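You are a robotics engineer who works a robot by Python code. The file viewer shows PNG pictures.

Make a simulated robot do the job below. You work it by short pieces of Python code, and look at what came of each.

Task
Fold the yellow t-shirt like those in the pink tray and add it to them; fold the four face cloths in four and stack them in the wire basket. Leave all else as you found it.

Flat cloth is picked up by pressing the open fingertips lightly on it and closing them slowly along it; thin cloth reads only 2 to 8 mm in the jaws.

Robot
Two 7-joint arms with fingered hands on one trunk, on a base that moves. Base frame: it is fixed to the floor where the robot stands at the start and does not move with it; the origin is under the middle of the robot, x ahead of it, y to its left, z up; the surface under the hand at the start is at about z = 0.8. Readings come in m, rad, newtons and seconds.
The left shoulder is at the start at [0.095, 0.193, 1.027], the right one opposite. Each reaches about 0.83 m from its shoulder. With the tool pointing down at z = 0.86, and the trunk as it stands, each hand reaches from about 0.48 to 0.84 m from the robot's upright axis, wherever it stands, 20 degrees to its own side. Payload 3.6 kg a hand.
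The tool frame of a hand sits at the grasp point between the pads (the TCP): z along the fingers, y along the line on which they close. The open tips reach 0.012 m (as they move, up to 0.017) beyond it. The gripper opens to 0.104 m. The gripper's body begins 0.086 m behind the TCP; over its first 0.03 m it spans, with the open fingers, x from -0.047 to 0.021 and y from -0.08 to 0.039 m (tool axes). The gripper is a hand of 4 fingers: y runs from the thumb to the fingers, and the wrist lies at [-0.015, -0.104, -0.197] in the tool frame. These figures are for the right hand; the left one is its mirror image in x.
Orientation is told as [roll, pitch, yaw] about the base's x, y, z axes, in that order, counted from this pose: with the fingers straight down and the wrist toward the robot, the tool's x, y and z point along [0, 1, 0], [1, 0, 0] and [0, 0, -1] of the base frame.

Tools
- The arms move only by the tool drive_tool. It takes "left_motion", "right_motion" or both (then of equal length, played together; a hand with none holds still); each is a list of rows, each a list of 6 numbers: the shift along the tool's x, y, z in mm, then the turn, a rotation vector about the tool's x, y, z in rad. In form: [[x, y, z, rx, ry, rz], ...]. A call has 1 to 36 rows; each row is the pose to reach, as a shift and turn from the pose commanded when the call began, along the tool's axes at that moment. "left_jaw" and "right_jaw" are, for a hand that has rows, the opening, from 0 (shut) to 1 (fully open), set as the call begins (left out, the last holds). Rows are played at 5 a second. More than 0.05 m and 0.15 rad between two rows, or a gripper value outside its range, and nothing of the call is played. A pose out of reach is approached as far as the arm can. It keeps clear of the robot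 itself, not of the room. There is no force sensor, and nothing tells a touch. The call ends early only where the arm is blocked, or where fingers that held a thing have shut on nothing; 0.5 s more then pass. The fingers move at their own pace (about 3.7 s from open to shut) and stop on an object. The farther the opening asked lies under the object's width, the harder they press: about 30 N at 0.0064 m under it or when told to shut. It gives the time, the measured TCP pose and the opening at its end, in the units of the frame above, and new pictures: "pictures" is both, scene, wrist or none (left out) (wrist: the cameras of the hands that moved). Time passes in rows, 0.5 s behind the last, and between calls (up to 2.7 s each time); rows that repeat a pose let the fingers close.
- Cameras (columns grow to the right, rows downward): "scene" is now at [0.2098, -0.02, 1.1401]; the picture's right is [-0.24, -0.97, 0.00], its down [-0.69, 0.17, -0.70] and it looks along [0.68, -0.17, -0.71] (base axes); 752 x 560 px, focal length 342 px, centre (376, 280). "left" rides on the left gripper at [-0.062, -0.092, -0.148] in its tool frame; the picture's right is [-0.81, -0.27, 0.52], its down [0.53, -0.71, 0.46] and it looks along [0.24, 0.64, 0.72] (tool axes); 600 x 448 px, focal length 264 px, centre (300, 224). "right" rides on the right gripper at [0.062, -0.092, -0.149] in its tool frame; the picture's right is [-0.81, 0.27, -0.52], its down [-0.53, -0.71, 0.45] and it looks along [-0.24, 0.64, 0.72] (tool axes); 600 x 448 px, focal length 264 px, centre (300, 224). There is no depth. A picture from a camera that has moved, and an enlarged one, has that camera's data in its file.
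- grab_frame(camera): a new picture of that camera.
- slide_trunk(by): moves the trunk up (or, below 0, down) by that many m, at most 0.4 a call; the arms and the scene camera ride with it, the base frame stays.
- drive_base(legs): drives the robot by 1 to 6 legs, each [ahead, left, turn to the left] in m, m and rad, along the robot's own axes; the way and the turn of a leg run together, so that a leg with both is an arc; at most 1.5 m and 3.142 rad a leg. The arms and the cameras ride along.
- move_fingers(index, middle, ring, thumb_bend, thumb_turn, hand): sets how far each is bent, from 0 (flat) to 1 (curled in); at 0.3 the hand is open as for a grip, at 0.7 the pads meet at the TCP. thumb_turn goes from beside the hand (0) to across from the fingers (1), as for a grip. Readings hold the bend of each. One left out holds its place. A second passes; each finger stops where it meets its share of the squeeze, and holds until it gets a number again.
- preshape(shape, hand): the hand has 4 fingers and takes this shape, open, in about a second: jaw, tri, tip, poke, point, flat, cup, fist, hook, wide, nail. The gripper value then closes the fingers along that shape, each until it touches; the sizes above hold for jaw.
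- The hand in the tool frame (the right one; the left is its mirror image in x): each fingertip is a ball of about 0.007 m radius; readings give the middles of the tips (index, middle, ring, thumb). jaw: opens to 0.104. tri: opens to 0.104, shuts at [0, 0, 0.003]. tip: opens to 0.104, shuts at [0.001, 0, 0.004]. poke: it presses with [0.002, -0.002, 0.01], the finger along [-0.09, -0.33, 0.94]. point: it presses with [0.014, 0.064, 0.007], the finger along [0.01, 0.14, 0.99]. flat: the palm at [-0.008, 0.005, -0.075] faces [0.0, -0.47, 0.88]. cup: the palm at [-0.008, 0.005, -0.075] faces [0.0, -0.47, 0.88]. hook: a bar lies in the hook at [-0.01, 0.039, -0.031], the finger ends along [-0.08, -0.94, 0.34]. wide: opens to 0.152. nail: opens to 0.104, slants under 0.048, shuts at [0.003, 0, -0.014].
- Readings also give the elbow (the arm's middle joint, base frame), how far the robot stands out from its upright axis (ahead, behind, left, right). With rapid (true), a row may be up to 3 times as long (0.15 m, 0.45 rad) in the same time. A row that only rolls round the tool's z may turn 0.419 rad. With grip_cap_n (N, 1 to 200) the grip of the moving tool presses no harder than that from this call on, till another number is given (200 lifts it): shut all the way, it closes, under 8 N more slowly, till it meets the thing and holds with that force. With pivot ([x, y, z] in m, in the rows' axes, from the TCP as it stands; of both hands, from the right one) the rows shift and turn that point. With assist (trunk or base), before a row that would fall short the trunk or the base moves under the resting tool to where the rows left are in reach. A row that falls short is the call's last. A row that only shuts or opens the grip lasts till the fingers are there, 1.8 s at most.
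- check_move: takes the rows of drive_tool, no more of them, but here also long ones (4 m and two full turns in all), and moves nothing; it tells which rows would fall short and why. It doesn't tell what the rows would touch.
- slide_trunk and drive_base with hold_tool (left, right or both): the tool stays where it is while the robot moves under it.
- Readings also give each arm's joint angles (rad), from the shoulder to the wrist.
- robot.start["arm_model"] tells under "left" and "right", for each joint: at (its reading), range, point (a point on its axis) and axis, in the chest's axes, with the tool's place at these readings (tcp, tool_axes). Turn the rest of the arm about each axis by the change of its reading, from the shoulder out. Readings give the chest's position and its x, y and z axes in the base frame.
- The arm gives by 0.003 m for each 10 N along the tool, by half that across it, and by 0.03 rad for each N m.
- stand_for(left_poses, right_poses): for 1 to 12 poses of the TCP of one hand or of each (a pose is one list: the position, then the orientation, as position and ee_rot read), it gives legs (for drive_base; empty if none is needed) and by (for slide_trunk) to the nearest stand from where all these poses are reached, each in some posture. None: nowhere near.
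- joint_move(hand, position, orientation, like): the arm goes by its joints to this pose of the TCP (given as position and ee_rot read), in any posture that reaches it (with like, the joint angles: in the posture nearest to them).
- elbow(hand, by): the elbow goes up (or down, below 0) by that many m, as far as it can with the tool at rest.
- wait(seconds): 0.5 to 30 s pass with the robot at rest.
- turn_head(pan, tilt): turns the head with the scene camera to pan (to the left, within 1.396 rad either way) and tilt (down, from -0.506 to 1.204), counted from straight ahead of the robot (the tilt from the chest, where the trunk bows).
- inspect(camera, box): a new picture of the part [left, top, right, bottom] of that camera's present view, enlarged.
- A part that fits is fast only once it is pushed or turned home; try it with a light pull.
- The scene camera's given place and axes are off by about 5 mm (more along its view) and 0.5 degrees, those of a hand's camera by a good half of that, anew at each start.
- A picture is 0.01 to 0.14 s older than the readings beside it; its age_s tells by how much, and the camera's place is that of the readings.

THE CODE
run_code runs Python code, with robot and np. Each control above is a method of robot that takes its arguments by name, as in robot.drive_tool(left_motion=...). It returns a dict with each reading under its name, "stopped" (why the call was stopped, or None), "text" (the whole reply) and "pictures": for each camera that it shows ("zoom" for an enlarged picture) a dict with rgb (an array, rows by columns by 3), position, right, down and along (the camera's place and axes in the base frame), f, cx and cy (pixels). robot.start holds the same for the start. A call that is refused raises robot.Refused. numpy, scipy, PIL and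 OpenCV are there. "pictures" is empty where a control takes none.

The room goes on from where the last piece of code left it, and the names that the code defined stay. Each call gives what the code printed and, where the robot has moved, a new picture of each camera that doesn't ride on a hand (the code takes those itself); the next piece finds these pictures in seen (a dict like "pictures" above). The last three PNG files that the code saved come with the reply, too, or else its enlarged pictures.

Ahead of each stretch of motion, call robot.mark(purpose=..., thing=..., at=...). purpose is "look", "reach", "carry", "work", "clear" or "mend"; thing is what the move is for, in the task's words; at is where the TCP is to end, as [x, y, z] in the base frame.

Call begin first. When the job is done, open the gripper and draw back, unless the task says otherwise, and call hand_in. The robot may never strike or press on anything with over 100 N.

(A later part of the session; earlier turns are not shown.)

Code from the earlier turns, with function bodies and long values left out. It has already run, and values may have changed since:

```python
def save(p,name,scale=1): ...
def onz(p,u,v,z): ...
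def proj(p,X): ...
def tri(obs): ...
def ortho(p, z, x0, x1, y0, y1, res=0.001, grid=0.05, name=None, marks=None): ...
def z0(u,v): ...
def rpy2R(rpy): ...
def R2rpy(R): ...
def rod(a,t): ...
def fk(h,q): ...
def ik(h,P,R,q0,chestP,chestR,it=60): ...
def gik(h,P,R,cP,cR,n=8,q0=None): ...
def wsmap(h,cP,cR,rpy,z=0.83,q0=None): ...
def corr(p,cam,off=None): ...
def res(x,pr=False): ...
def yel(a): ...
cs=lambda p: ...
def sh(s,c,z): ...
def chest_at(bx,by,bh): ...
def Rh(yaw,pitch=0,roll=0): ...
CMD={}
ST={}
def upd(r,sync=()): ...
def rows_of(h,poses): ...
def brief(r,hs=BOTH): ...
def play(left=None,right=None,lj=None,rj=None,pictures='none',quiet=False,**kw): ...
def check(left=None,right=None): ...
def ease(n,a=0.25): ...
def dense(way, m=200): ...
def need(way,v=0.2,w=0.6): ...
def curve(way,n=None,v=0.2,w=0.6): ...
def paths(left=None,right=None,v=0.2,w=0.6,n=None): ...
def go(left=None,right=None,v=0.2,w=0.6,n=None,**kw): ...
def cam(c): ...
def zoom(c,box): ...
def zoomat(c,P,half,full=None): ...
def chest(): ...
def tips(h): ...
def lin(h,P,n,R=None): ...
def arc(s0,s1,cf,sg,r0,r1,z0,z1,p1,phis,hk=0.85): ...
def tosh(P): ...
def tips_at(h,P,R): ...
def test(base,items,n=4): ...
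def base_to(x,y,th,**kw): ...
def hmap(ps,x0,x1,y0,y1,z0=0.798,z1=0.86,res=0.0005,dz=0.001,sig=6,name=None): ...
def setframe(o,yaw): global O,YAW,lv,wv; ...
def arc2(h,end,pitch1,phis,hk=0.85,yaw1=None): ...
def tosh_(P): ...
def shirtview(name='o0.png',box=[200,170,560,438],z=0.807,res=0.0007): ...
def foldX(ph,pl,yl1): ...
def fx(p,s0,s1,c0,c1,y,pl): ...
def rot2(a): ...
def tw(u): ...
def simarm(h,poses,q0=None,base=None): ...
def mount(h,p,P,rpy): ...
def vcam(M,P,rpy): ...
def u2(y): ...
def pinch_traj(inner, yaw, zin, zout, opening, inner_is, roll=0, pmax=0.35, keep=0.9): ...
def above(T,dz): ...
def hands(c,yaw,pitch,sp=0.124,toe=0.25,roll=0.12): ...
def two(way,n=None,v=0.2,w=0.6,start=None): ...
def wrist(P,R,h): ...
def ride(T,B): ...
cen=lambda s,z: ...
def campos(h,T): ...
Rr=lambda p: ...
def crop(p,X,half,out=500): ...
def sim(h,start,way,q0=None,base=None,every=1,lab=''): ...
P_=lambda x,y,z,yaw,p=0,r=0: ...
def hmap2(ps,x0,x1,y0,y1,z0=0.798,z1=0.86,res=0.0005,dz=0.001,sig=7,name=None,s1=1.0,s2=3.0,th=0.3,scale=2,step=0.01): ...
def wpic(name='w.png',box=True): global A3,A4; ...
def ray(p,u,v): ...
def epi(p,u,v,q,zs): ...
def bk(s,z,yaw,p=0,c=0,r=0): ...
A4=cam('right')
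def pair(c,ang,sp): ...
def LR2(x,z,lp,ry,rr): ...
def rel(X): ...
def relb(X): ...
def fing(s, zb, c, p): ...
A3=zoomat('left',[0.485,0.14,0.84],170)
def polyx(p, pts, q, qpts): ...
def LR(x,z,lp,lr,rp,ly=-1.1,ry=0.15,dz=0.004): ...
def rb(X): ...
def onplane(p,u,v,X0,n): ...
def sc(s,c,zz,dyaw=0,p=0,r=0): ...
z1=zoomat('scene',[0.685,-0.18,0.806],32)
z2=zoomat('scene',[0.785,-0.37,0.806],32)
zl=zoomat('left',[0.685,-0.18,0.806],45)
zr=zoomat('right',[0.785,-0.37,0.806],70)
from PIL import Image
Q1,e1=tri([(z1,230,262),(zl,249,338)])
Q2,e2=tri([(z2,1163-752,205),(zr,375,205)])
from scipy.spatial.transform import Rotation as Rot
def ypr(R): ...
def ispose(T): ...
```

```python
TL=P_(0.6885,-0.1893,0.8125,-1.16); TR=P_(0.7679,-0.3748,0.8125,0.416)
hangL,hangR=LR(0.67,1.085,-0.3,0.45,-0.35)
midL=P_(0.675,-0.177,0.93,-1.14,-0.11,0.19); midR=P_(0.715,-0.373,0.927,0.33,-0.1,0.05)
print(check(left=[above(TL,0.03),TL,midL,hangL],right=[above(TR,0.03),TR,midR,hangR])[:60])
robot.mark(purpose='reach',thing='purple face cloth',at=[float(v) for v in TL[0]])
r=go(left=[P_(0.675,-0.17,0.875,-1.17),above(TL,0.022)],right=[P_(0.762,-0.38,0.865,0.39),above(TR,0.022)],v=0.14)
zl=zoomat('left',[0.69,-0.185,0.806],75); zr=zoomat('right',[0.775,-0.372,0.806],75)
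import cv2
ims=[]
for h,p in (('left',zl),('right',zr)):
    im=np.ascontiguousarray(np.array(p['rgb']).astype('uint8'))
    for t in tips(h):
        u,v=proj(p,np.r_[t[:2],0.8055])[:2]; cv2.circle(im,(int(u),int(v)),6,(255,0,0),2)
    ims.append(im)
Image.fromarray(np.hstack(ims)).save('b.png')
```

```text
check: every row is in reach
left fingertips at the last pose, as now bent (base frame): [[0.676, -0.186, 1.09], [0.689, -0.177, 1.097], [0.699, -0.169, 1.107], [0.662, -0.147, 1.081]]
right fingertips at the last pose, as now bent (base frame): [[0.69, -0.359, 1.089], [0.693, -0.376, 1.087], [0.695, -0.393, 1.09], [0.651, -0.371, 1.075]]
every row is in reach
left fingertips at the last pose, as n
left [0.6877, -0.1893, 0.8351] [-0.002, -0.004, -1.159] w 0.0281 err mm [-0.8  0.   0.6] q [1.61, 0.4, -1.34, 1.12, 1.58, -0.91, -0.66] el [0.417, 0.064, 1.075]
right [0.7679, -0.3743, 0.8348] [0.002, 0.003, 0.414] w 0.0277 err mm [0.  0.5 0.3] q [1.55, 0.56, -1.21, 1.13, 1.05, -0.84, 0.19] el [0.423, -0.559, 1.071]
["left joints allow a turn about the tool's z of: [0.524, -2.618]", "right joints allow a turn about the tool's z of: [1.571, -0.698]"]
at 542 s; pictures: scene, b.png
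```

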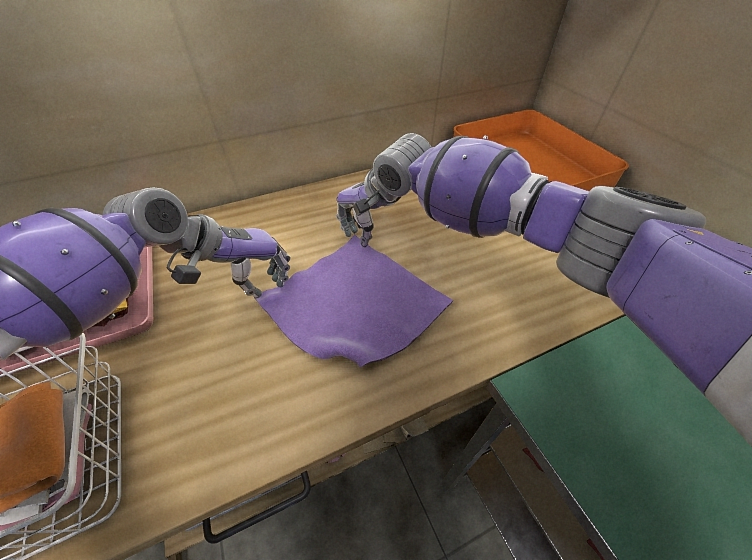

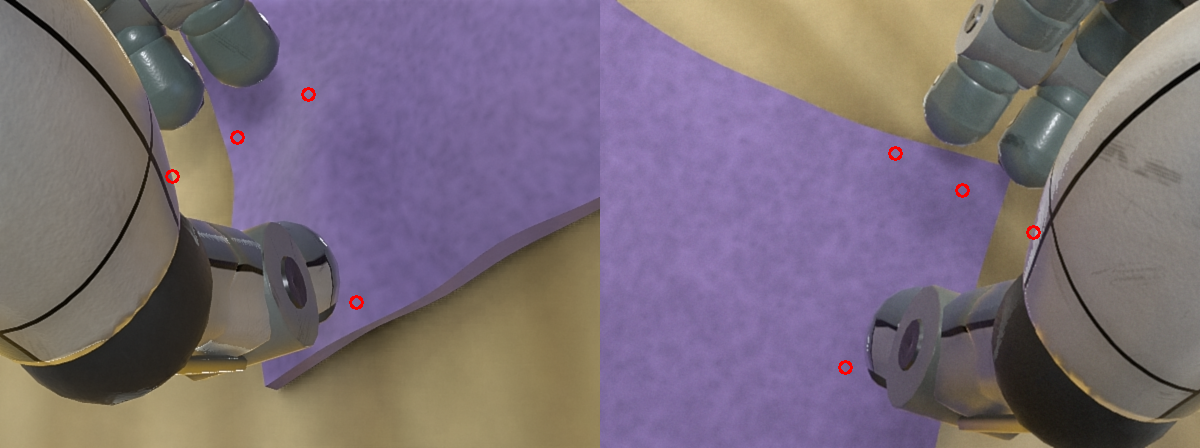

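```python
r=go(left=[TL],right=[TR],v=0.06)
robot.mark(purpose='work',thing='purple face cloth',at=[0.67,-0.165,1.085])
r=play(left=[TL]*3,right=[TR]*3,lj=0,rj=0,grip_cap_n=30)
r=go(left=[P_(0.686,-0.188,0.845,-1.16,-0.01,0.02)],right=[P_(0.762,-0.375,0.845,0.40,-0.01,0.01)],v=0.08)
print(ST['left_fingertips']);print(ST['right_fingertips'])
wpic()
```

```text
left [0.6878, -0.19, 0.8147] [0.0, -0.005, -1.159] w 0.0281 err mm [-0.7 -0.7  2.2] q [1.59, 0.38, -1.37, 1.06, 1.61, -0.87, -0.71] el [0.416, 0.057, 1.069]
right [0.768, -0.3741, 0.8152] [0.002, 0.002, 0.414] w 0.0277 err mm [0.1 0.7 2.7] q [1.52, 0.54, -1.21, 1.08, 1.05, -0.8, 0.17] el [0.422, -0.552, 1.063]
["left joints allow a turn about the tool's z of: [0.524, -2.618]", "right joints allow a turn about the tool's z of: [1.571, -0.698]"]
left [0.6882, -0.1901, 0.815] [0.0, -0.007, -1.159] w 0.0 err mm [-0.3 -0.8  2.5] q [1.59, 0.37, -1.37, 1.06, 1.61, -0.87, -0.71] el [0.416, 0.057, 1.069]
right [0.768, -0.3741, 0.8153] [0.002, 0.002, 0.414] w 0.0 err mm [0.1 0.7 2.8] q [1.52, 0.54, -1.21, 1.08, 1.05, -0.8, 0.17] el [0.422, -0.552, 1.063]
["left joints allow a turn about the tool's z of: [0.524, -2.618]", "right joints allow a turn about the tool's z of: [1.571, -0.698]"]
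left [0.6859, -0.1888, 0.8461] [0.016, -0.01, -1.159] w 0.0 err mm [-0.1 -0.8  1.1] q [1.63, 0.43, -1.36, 1.18, 1.57, -0.89, -0.62] el [0.416, 0.073, 1.082]
right [0.7621, -0.3745, 0.8447] [0.005, -0.012, 0.4] w 0.0 err mm [ 0.1  0.5 -0.3] q [1.56, 0.6, -1.23, 1.21, 1.03, -0.85, 0.27] el [0.419, -0.57, 1.075]
["left joints allow a turn about the tool's z of: [0.698, -2.793]", "right joints allow a turn about the tool's z of: [1.745, -0.873]"]
[[-0.007, 0.0062, 0.0051], [0.0096, 0.0051, 0.0044], [0.0277, 0.0002, 0.002], [-0.0008, -0.0078, 0.0029]]
[[0.007, 0.0034, 0.005], [-0.0095, 0.0045, 0.0039], [-0.0274, -0.0009, -0.0002], [0.0012, -0.0087, 0.0043]]
at 547 s; pictures: scene, w.png
```

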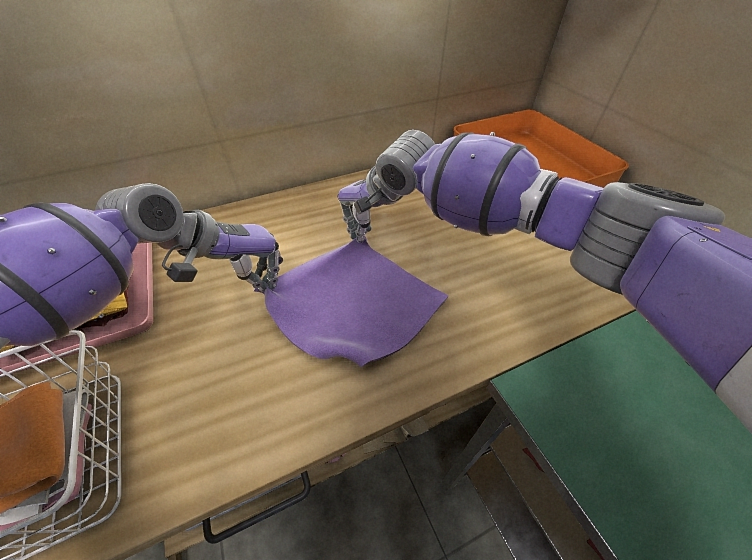

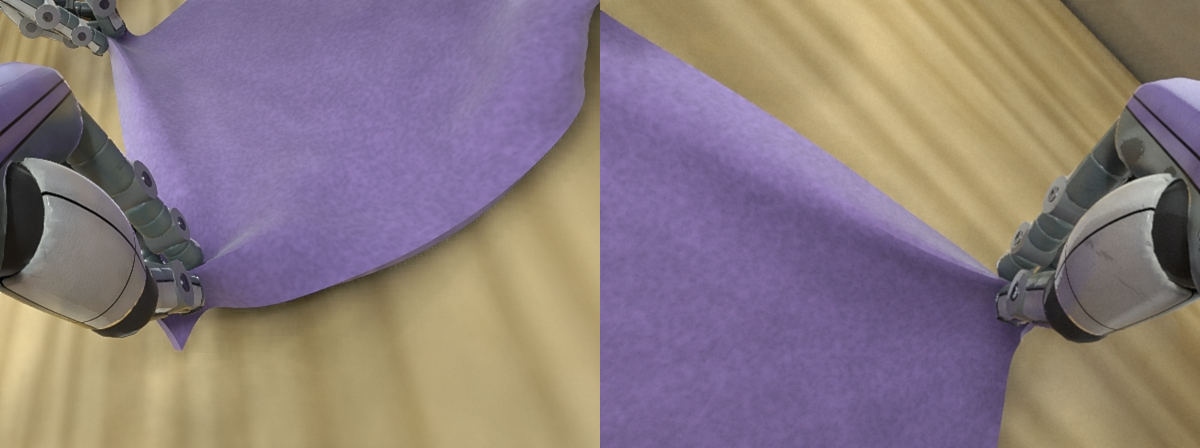

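```python
yl,yr=-0.168,-0.367
hangL,hangR=LR(0.675,1.085,-0.3,0.45,-0.35)
midL=P_(0.678,-0.177,0.93,-1.14,-0.11,0.19); midR=P_(0.718,-0.371,0.927,0.32,-0.1,0.05)
mid2L=P_(0.673,-0.171,1.01,-1.12,-0.21,0.34); mid2R=P_(0.686,-0.369,1.006,0.24,-0.22,0.07)
pp=two([(midL,midR),(mid2L,mid2R),(hangL,hangR)],v=0.16)
print([round(float(np.linalg.norm(a[0]-b[0])),4) for a,b in zip(pp['left'],pp['right'])])
r=play(**pp)
print(ST['left_fingertips']);print(ST['right_fingertips'])
z=zoomat('scene',[0.67,-0.27,0.93],140); save(z,'z.png',1.2)
```

```text
[0.2012, 0.2002, 0.1992, 0.1985, 0.1983, 0.1984, 0.1987, 0.1989, 0.1991, 0.1991, 0.199]
left [0.6751, -0.168, 1.0893] [0.443, -0.298, -1.1] w 0.0 err mm [0.1 0.  0.3] q [1.88, 0.77, -1.24, 1.89, 1.13, -0.86, -0.03] el [0.378, 0.165, 1.164]
right [0.6749, -0.3663, 1.085] [0.101, -0.349, 0.152] w 0.0 err mm [-0.1  0.7  0. ] q [1.68, 0.94, -0.99, 2.08, 0.78, -1.24, 0.98] el [0.372, -0.656, 1.135]
["left joints allow a turn about the tool's z of: [2.967, -1.745]", "right joints allow a turn about the tool's z of: [2.094, -3.665]"]
[[-0.007, 0.0062, 0.0051], [0.0096, 0.0046, 0.0051], [0.0277, 0.0002, 0.002], [-0.0008, -0.0078, 0.0029]]
[[0.0069, 0.0054, 0.0048], [-0.01, 0.0041, 0.0047], [-0.0274, -0.0009, -0.0002], [0.0012, -0.0087, 0.0043]]
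at 550 s; pictures: scene, z.png
```

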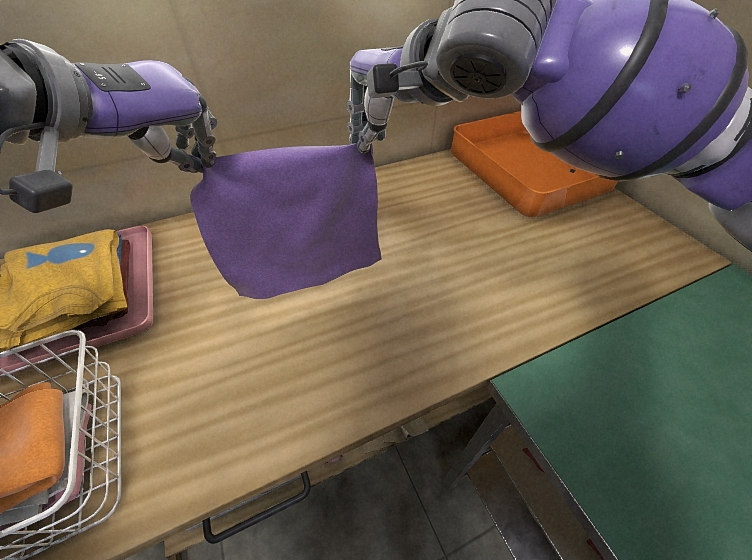

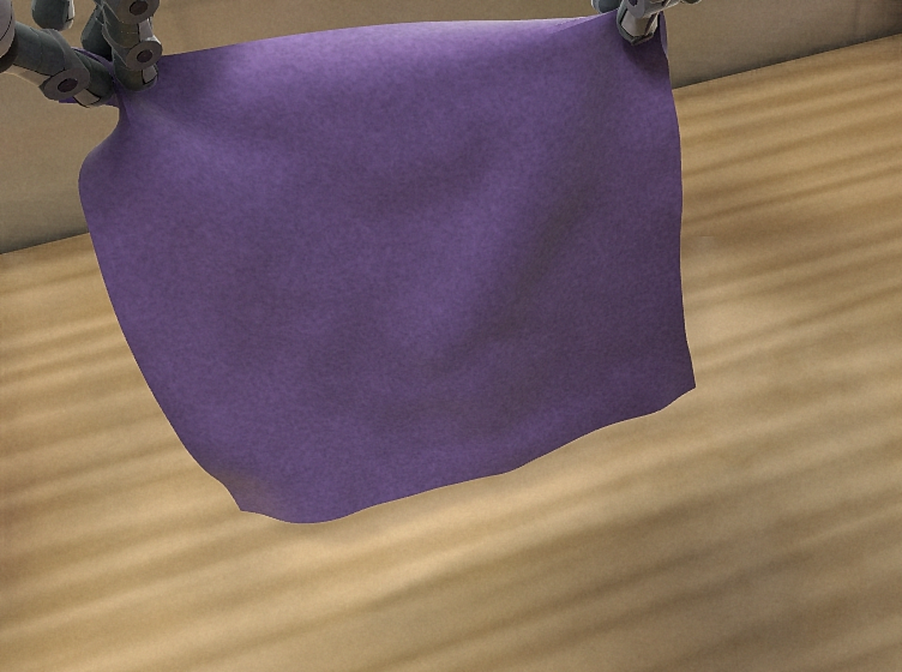

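```python
wpic(box=False)
```

```text
at 552 s; pictures: w.png
```

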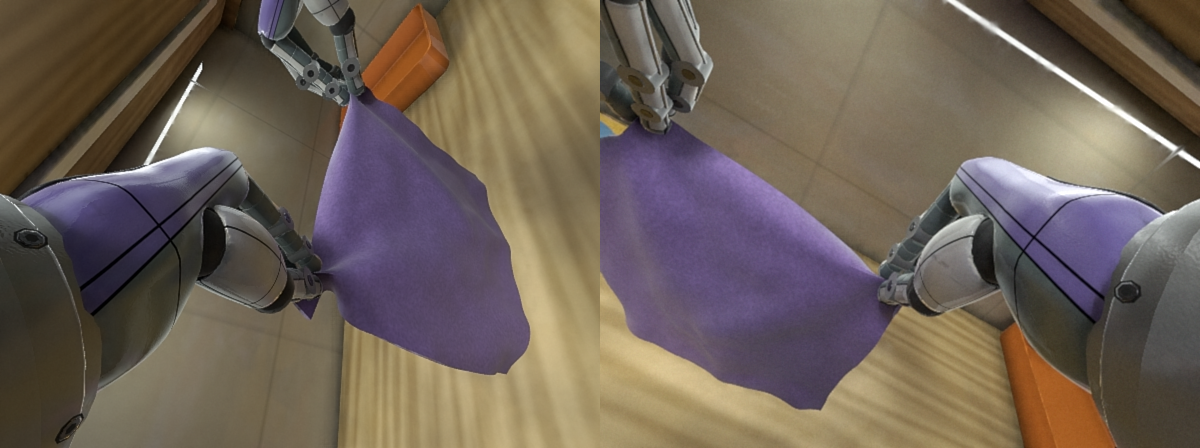

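```python
print(tri([(z,240/1.2,510/1.2),(A3,508,373)]))
print(tri([(z,695/1.2,387/1.2),(A4,221,409),(A3,486,190)]))
print(tri([(z,510/1.2,472/1.2),(A3,511,248)]))
zl=zoom('left',[440,300,560,390]); z2=zoom('scene',[205,255,295,315])
a=np.array(zl['rgb']);b=np.array(z2['rgb'])
Image.fromarray(np.hstack([a,cv2.resize(b,(600,448))]).astype('uint8')).save('b.png')
```

```text
(array([ 0.68507466, -0.14592494,  0.83255565]), [0.0072, 0.0072])
(array([ 0.70765845, -0.40373454,  0.80902358]), [0.007, 0.0039, 0.0071])
(array([ 0.67225147, -0.28766164,  0.82254553]), [0.0029, 0.0029])
at 553 s; pictures: b.png
```

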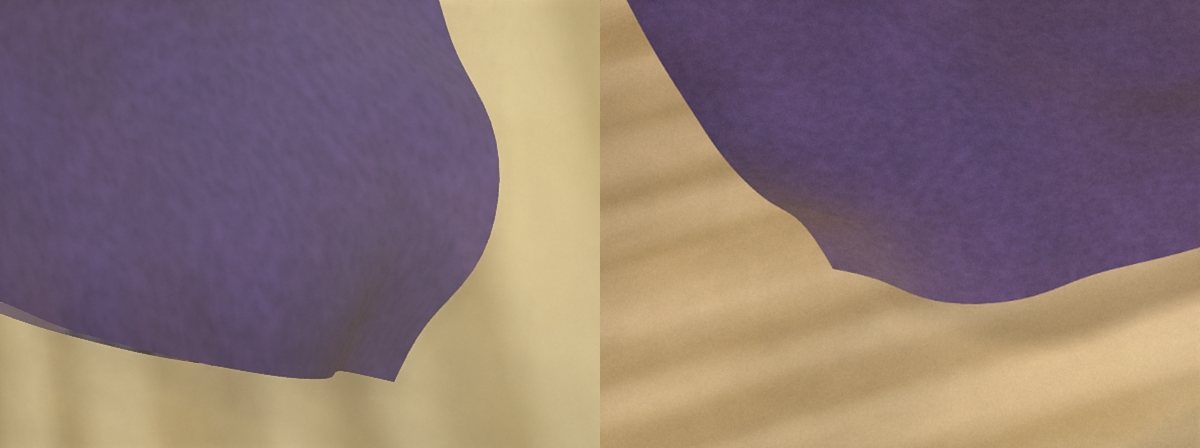

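```python
robot.mark(purpose='work',thing='purple face cloth',at=[0.542,-0.168,0.919])
way=[LR(0.705,1.047,-0.3,0.45,-0.35),LR(0.652,0.997,-0.3,0.45,-0.3),LR(0.582,0.945,-0.28,0.42,-0.2),LR(0.542,0.915,-0.26,0.37,-0.13)]
pp=two([tuple(w) for w in way],v=0.13)
t=check(left=pp['left'],right=pp['right']); assert 'short' not in t
r=play(**pp)
r=robot.turn_head(pan=-0.2,tilt=0.85); upd(r)
p=cam('scene')
ortho(p,0.806,0.50,0.80,-0.46,-0.08,res=0.0005,name='o.png')
wpic(box=False)
```

```text
check: every row is in reach
left fingertips at the last pose, as now bent (base frame): [[0.541, -0.177, 0.914], [0.554, -0.167, 0.92], [0.564, -0.154, 0.929], [0.539, -0.162, 0.915]]
right fingertips at the last pose, as now bent (base frame): [[0.546, -0.358, 0.911], [0.548, -0.375, 0.91], [0.546, -0.394, 0.912], [0.534, -0.366, 0.91]]
left [0.5417, -0.168, 0.9199] [0.372, -0.265, -1.098] w 0.0 err mm [-0.3  0.   0.9] q [1.4, 0.96, -1.3, 2.3, 0.55, -0.79, 0.3] el [0.303, 0.203, 1.076]
right [0.5417, -0.3665, 0.9151] [0.1, -0.127, 0.148] w 0.0 err mm [-0.3  0.5  0.1] q [1.3, 1.1, -1.15, 2.4, 0.5, -1.24, 1.25] el [0.309, -0.687, 1.088]
["left joints allow a turn about the tool's z of: [4.538, -2.443]", "right joints allow a turn about the tool's z of: [1.571, -4.189]"]
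at 557 s; pictures: scene, o.png, w.png
```

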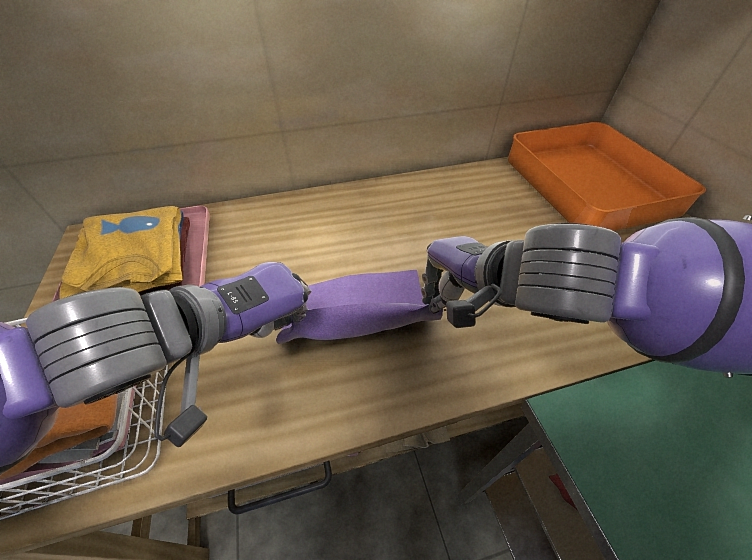

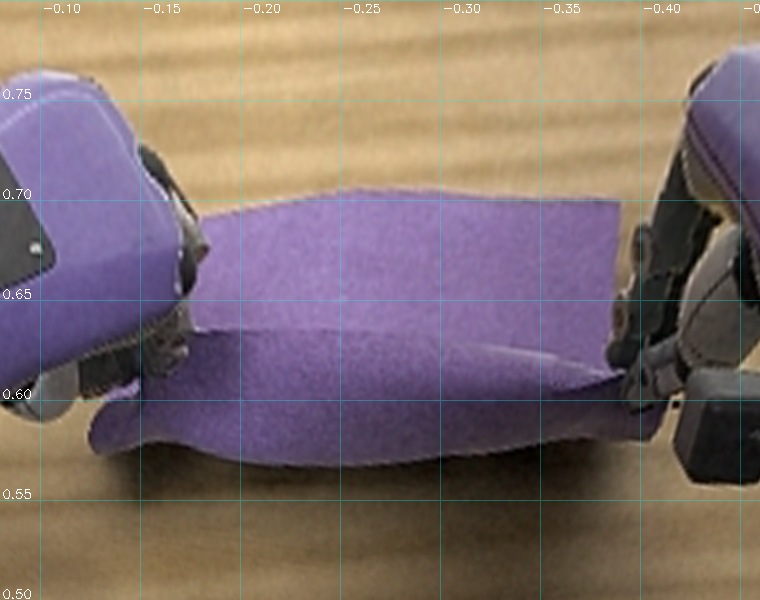

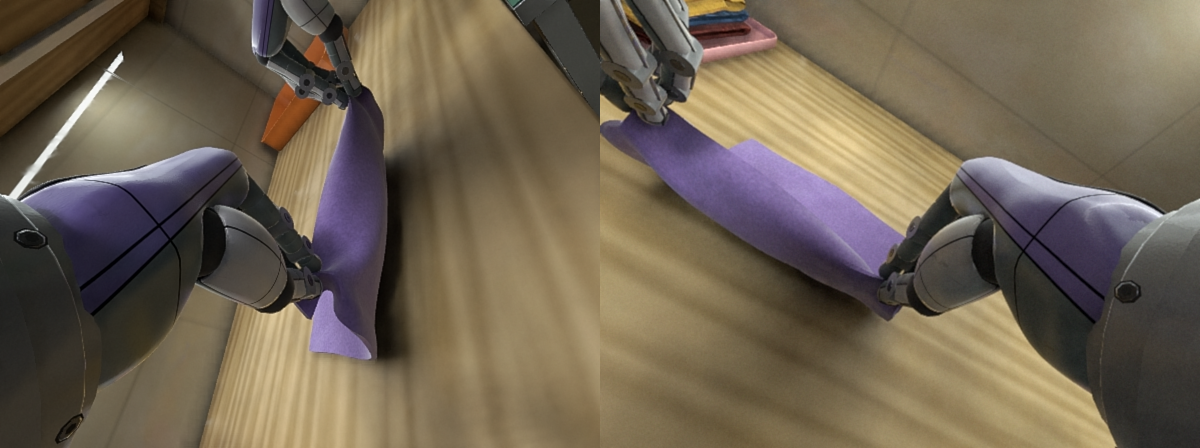

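```python
print(tri([(A3,310,351),(A4,152,139)]), onz(A3,310,351,0.8055), onz(A4,152,139,0.8055))
zr=zoom('right',[100,110,330,330]); save(zr,'zr.png',1.3)
zl=zoom('left',[270,250,420,380]); save(zl,'zl.png',1.3)
print([np.round(onz(A4,u,v,0.8055),3) for u,v in [(152,139),(180,161),(220,180),(262,203),(300,232)]])
```

```text
(array([ 0.68719987, -0.13334561,  0.80387761]), [0.0001, 0.0001]) [ 0.68498595 -0.13317968  0.8055    ] [ 0.68540992 -0.13473707  0.8055    ]
[array([ 0.685, -0.135,  0.806]), array([ 0.682, -0.181,  0.806]), array([ 0.696, -0.234,  0.806]), array([ 0.706, -0.298,  0.806]), array([ 0.702, -0.365,  0.806])]
at 557 s; pictures: zr.png, zl.png
```

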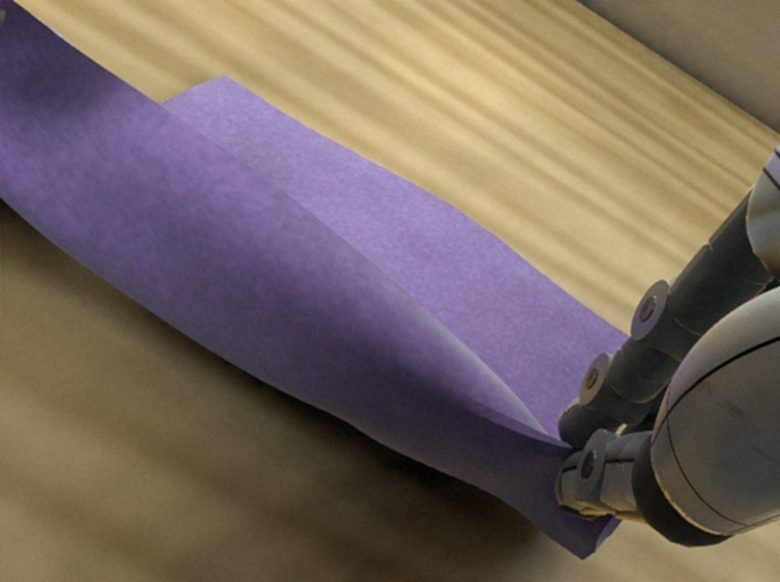

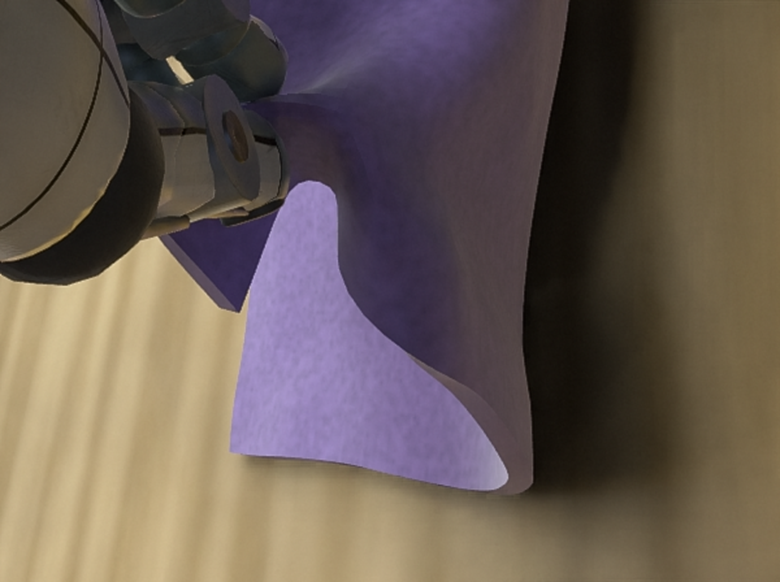

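```python
robot.mark(purpose='work',thing='purple face cloth',at=[0.673,-0.1725,0.827])
way=[(P_(0.588,-0.169,0.909,-1.16,-0.23,0.22),P_(0.586,-0.368,0.905,0.13,-0.02,0.1)),
     (P_(0.636,-0.171,0.882,-1.26,-0.18,0.08),P_(0.631,-0.370,0.879,0.10,0.06,0.08)),
     (P_(0.665,-0.172,0.845,-1.37,-0.13,-0.02),P_(0.660,-0.371,0.844,0.07,0.08,0.05)),
     (P_(0.673,-0.1725,0.825,-1.42,-0.12,-0.03),P_(0.668,-0.371,0.826,0.06,0.06,0.04))]
pp=two(way,v=0.1)
t=check(left=pp['left'],right=pp['right']); assert 'short' not in t
r=play(**pp)
z=zoomat('scene',[0.63,-0.27,0.81],90); save(z,'z.png',1.2)
wpic()
```

```text
check: every row is in reach
left fingertips at the last pose, as now bent (base frame): [[0.667, -0.18, 0.822], [0.683, -0.176, 0.821], [0.7, -0.168, 0.824], [0.67, -0.165, 0.822]]
right fingertips at the last pose, as now bent (base frame): [[0.671, -0.363, 0.821], [0.672, -0.38, 0.821], [0.669, -0.398, 0.825], [0.659, -0.37, 0.823]]
left [0.6724, -0.1729, 0.8251] [-0.028, -0.12, -1.422] w 0.0 err mm [-0.6 -0.4  0.1] q [1.59, 0.4, -1.34, 0.96, 1.94, -1.02, -1.19] el [0.414, 0.066, 1.071]
right [0.6681, -0.3696, 0.8273] [0.044, 0.059, 0.061] w 0.0 err mm [0.1 1.4 1.3] q [1.42, 0.75, -1.23, 1.68, 0.68, -1.13, 0.98] el [0.381, -0.61, 1.056]
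["left joints allow a turn about the tool's z of: [0.349, -0.524]", "right joints allow a turn about the tool's z of: [2.094, -1.92]"]
at 560 s; pictures: scene, z.png, w.png
```

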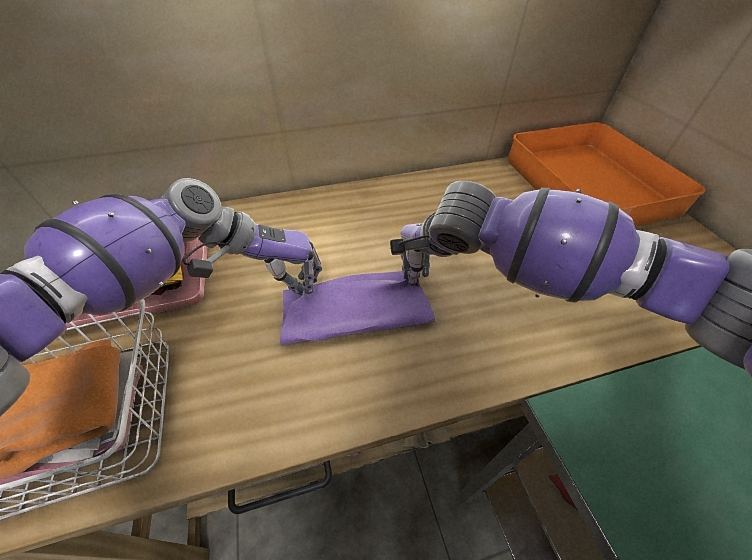

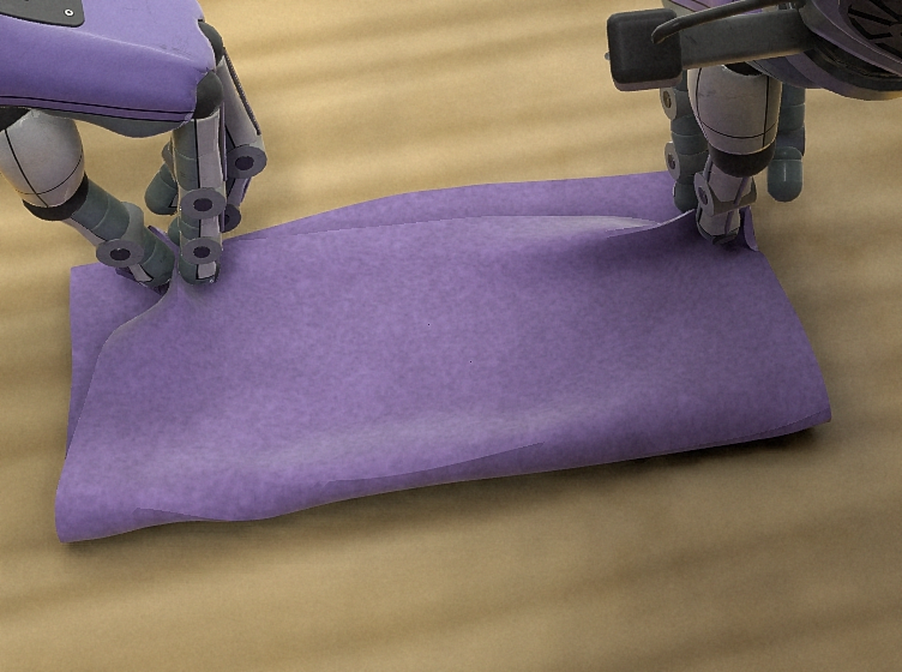

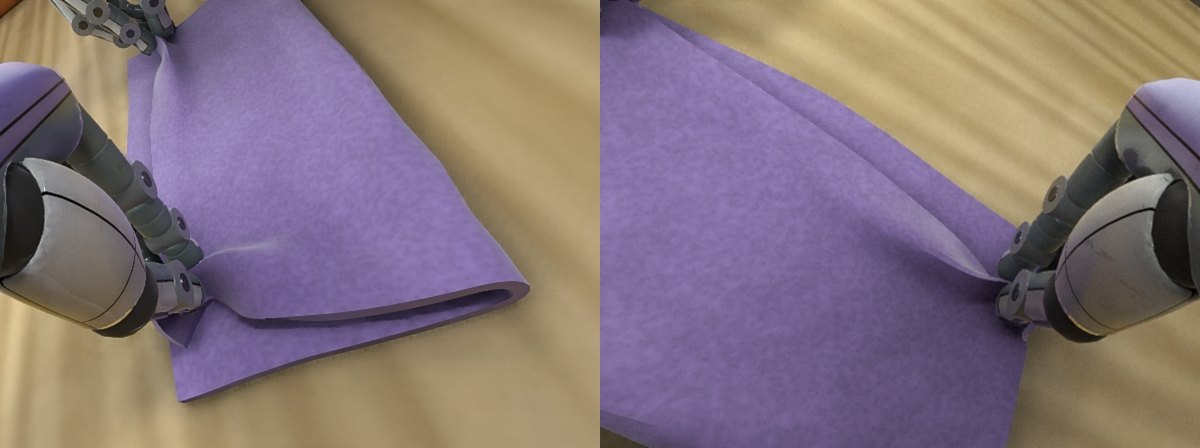

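```python
robot.mark(purpose='clear',thing='purple face cloth',at=[0.645,-0.225,0.89])
L=CMD['left'];R=CMD['right']
r=play(left=[L]*3,right=[R]*3,lj=0.3,rj=0.3)
L1=above(L,0.032);R1=above(R,0.032)
L2=P_(0.655,-0.205,0.893,-1.5,-0.06,0);R2=P_(0.64,-0.43,0.905,0.02,0.03,0.03)
r=go(left=[L1,L2],right=[R1,R2],v=0.12)
z=zoomat('scene',[0.63,-0.27,0.81],90); save(z,'z.png',1.2)
ortho(z,0.812,0.52,0.74,-0.43,-0.10,res=0.0004,grid=0.02,name='o.png')
wpic(box=False)
```

```text
left [0.6725, -0.1722, 0.8258] [-0.026, -0.119, -1.422] w 0.032 err mm [-0.5  0.3  0.8] q [1.59, 0.41, -1.34, 0.97, 1.94, -1.02, -1.19] el [0.414, 0.067, 1.071]
right [0.6678, -0.3699, 0.8262] [0.044, 0.061, 0.061] w 0.032 err mm [-0.2  1.1  0.2] q [1.41, 0.75, -1.23, 1.68, 0.67, -1.13, 0.98] el [0.381, -0.61, 1.056]
["left joints allow a turn about the tool's z of: [0.349, -0.524]", "right joints allow a turn about the tool's z of: [2.094, -1.92]"]
left [0.6547, -0.2056, 0.8941] [-0.003, -0.065, -1.498] w 0.032 err mm [-0.3 -0.6  1.1] q [1.73, 0.44, -1.4, 1.2, 1.87, -1.05, -0.97] el [0.424, 0.076, 1.109]
right [0.6402, -0.4294, 0.9054] [0.033, 0.032, 0.023] w 0.032 err mm [0.2 0.6 0.4] q [1.45, 0.99, -1.13, 1.94, 0.79, -1.24, 0.98] el [0.346, -0.665, 1.096]
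["left joints allow a turn about the tool's z of: [0.698, -3.491]", "right joints allow a turn about the tool's z of: [2.443, -3.316]"]
at 563 s; pictures: scene, z.png, o.png, w.png
```

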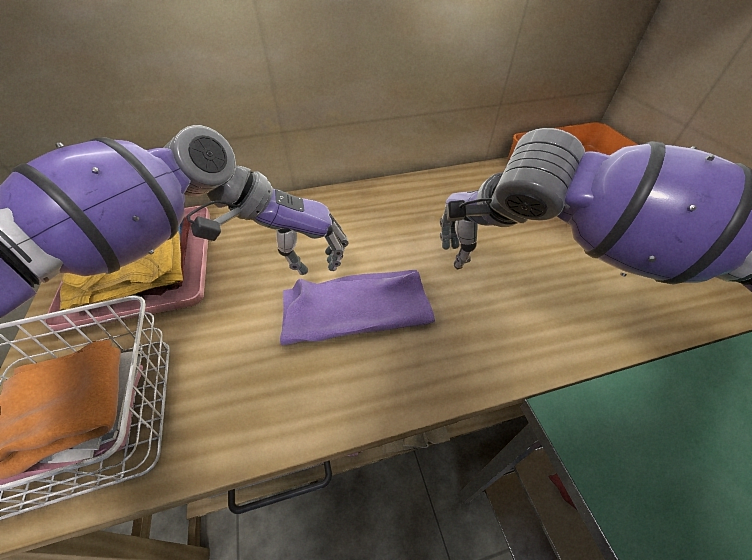

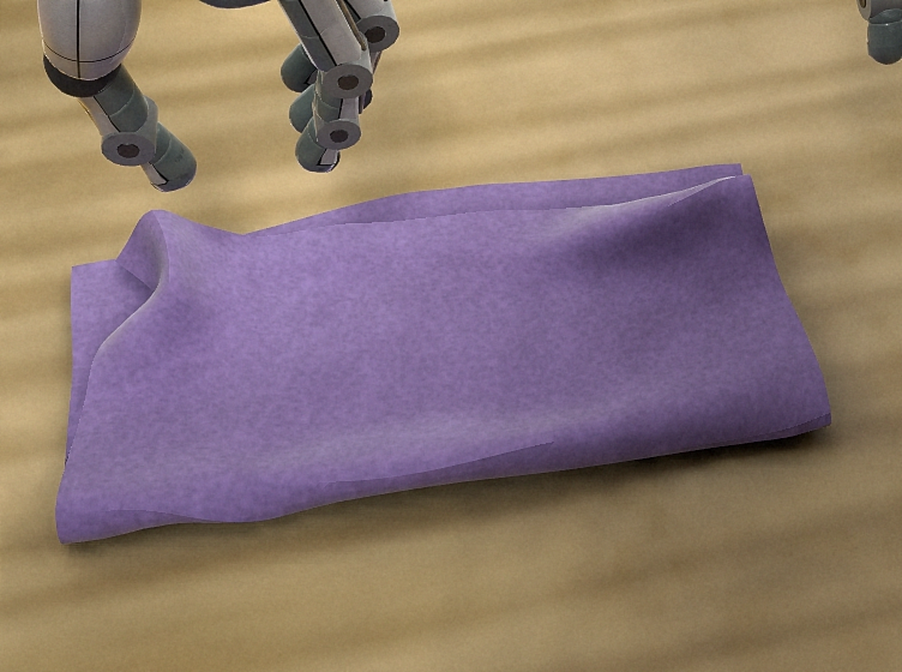

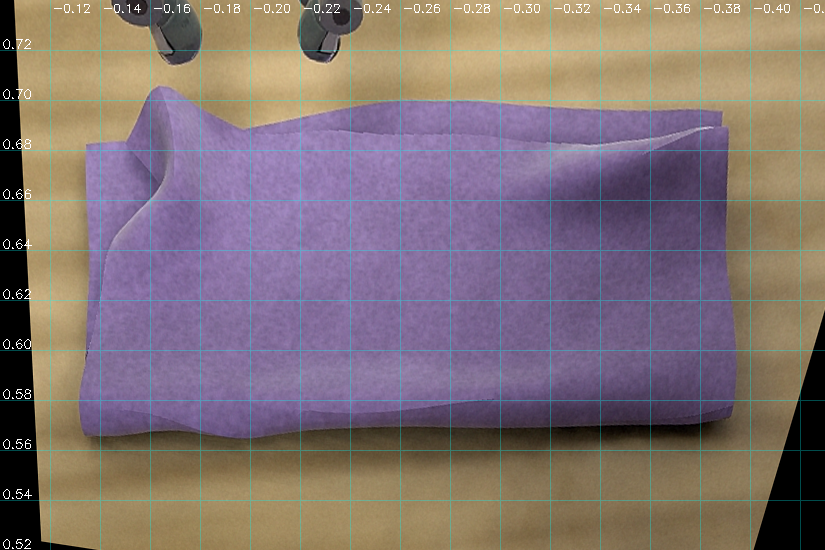

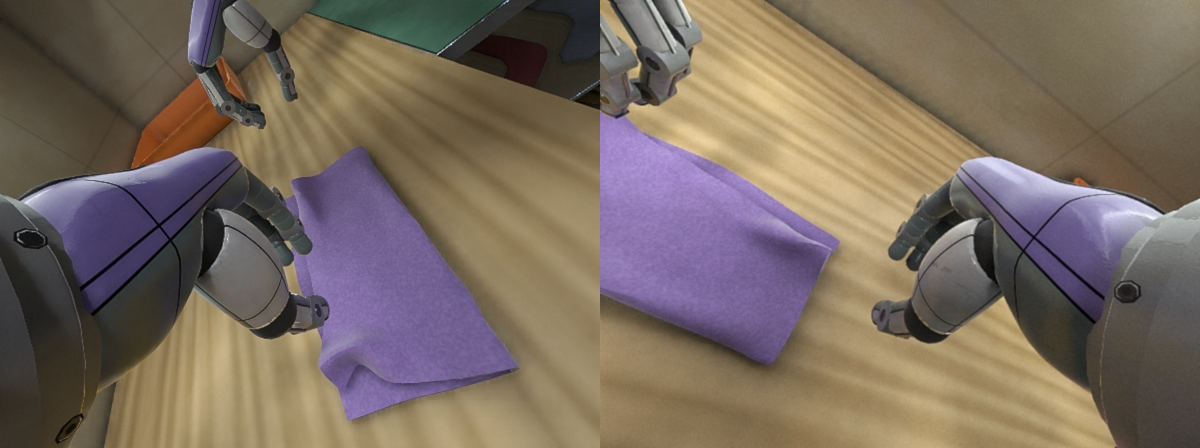

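```python
Tm=P_(0.626,-0.258,0.8155,-1.61)
RR=P_(0.50,-0.53,1.0,0.0,0.0,0.0)
pl=paths(left=[above(Tm,0.045),above(Tm,0.015),Tm],right=[P_(0.59,-0.48,0.95,0.01,0.02,0.02),RR],v=0.14)
t=check(left=pl['left'],right=pl['right']); assert 'short' not in t
robot.mark(purpose='reach',thing='purple face cloth',at=[float(v) for v in Tm[0]])
r=play(left=pl['left'],right=pl['right'],lj=0.62,rj=0.8)
robot.mark(purpose='work',thing='purple face cloth',at=[0.626,-0.258,0.97])
r=play(left=[Tm]*4,lj=0,grip_cap_n=30)
print(ST['left_fingertips'])
r=go(left=[above(Tm,0.05),above(Tm,0.155)],v=0.12)
print(ST['left_fingertips'])
z=zoomat('scene',[0.63,-0.26,0.9],100); save(z,'z.png',1.2)
zl=zoom('left',[200,200,460,420]); save(zl,'zl.png',1.5)
```

```text
check: every row is in reach
left fingertips at the last pose, as now bent (base frame): [[0.619, -0.281, 0.812], [0.636, -0.281, 0.812], [0.652, -0.282, 0.816], [0.627, -0.234, 0.813]]
right fingertips at the last pose, as now bent (base frame): [[0.522, -0.523, 0.996], [0.523, -0.54, 0.996], [0.523, -0.556, 1.0], [0.476, -0.529, 0.997]]
left [0.6258, -0.2581, 0.8176] [0.002, -0.004, -1.606] w 0.0632 err mm [-0.2 -0.1  2.1] q [1.64, 0.28, -1.48, 1.11, 1.79, -0.98, -1.02] el [0.428, 0.029, 1.076]
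right [0.4991, -0.5284, 1.0002] [0.002, 0.002, 0.002] w 0.0835 err mm [-0.9  1.6  0.2] q [1.46, 1.67, -1.0, 2.45, 1.09, -1.13, 0.98] el [0.183, -0.74, 1.207]
["left joints allow a turn about the tool's z of: [0.524, -3.142]", "right joints allow a turn about the tool's z of: [0.873, -3.84]"]
left [0.6262, -0.2581, 0.8182] [0.002, -0.004, -1.606] w 0.0 err mm [ 0.2 -0.1  2.7] q [1.64, 0.28, -1.48, 1.11, 1.79, -0.98, -1.02] el [0.428, 0.029, 1.076]
["left joints allow a turn about the tool's z of: [0.524, -3.142]"]
[[-0.007, 0.0035, 0.0043], [0.0066, 0.0028, 0.0039], [0.0283, 0.0006, 0.0008], [-0.0012, -0.0153, 0.0026]]
left [0.6253, -0.2584, 0.9717] [0.002, -0.004, -1.606] w 0.0 err mm [-0.7 -0.4  1.2] q [1.9, 0.36, -1.43, 1.32, 1.87, -1.15, -0.79] el [0.442, 0.053, 1.155]
["left joints allow a turn about the tool's z of: [0.873, -3.491]"]
[[-0.007, 0.0035, 0.0043], [0.0111, 0.0025, 0.004], [0.0283, 0.0006, 0.0008], [-0.0012, -0.0153, 0.0026]]
at 572 s; pictures: scene, z.png, zl.png
```

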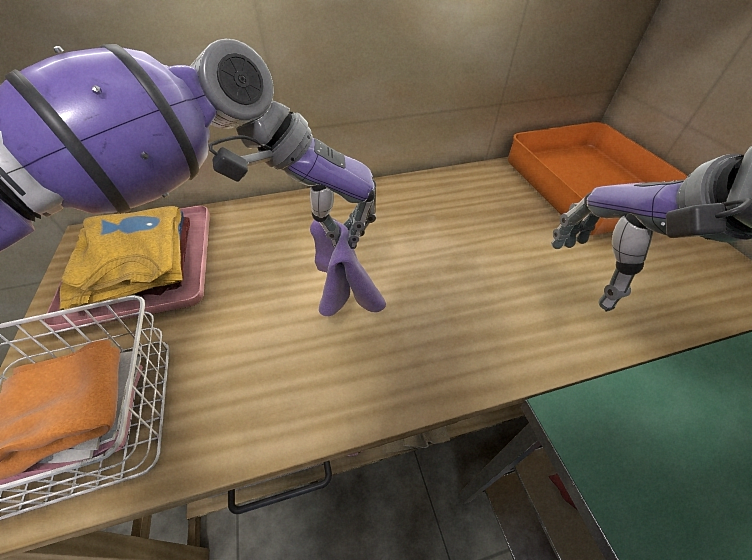

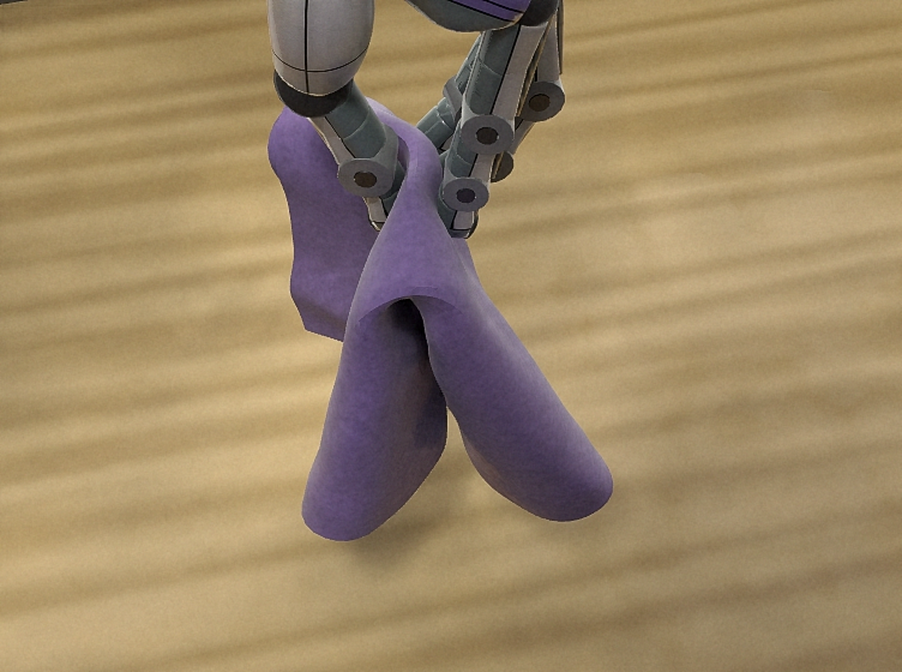

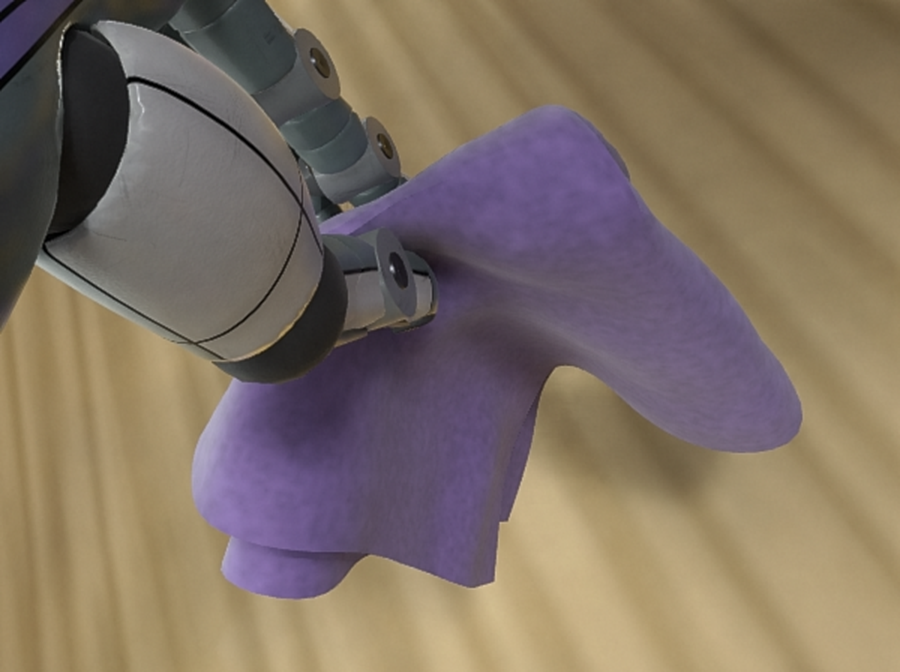

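```python
def rt(X):
    P0,R0=CMD['left']; return np.round(R0.T@(np.array(X)-P0),3)
for nm,a,b in [('thumb near',(330,535),(795,425)),('finger near',(590,510),(620,160)),('thumb far',(308,330),(478,586)),('top near',(405,297),(560,108))]:
    X,e=tri([(z,a[0]/1.2,a[1]/1.2),(zl,b[0]/1.5,b[1]/1.5)]); print(nm,rt(X),e)
za=zoom('left',[290,320,380,410]); zb=zoom('scene',[300,235,350,285]); A=cam('right')
Image.fromarray(np.hstack([np.array(za['rgb']),cv2.resize(np.array(zb['rgb']),(600,448))]).astype('uint8')).save('b.png')
zr=zoomat('right',[0.63,-0.26,0.92],90); save(zr,'zr.png',1.3)
```

```text
thumb near [-0.051 -0.048  0.106] [0.0025, 0.0025]
finger near [-0.048  0.042  0.11 ] [0.0021, 0.0021]
thumb far [ 0.048 -0.054  0.107] [0.0008, 0.0008]
top near [-0.051 -0.01  -0.013] [0.0027, 0.0027]
at 574 s; pictures: b.png, zr.png
```

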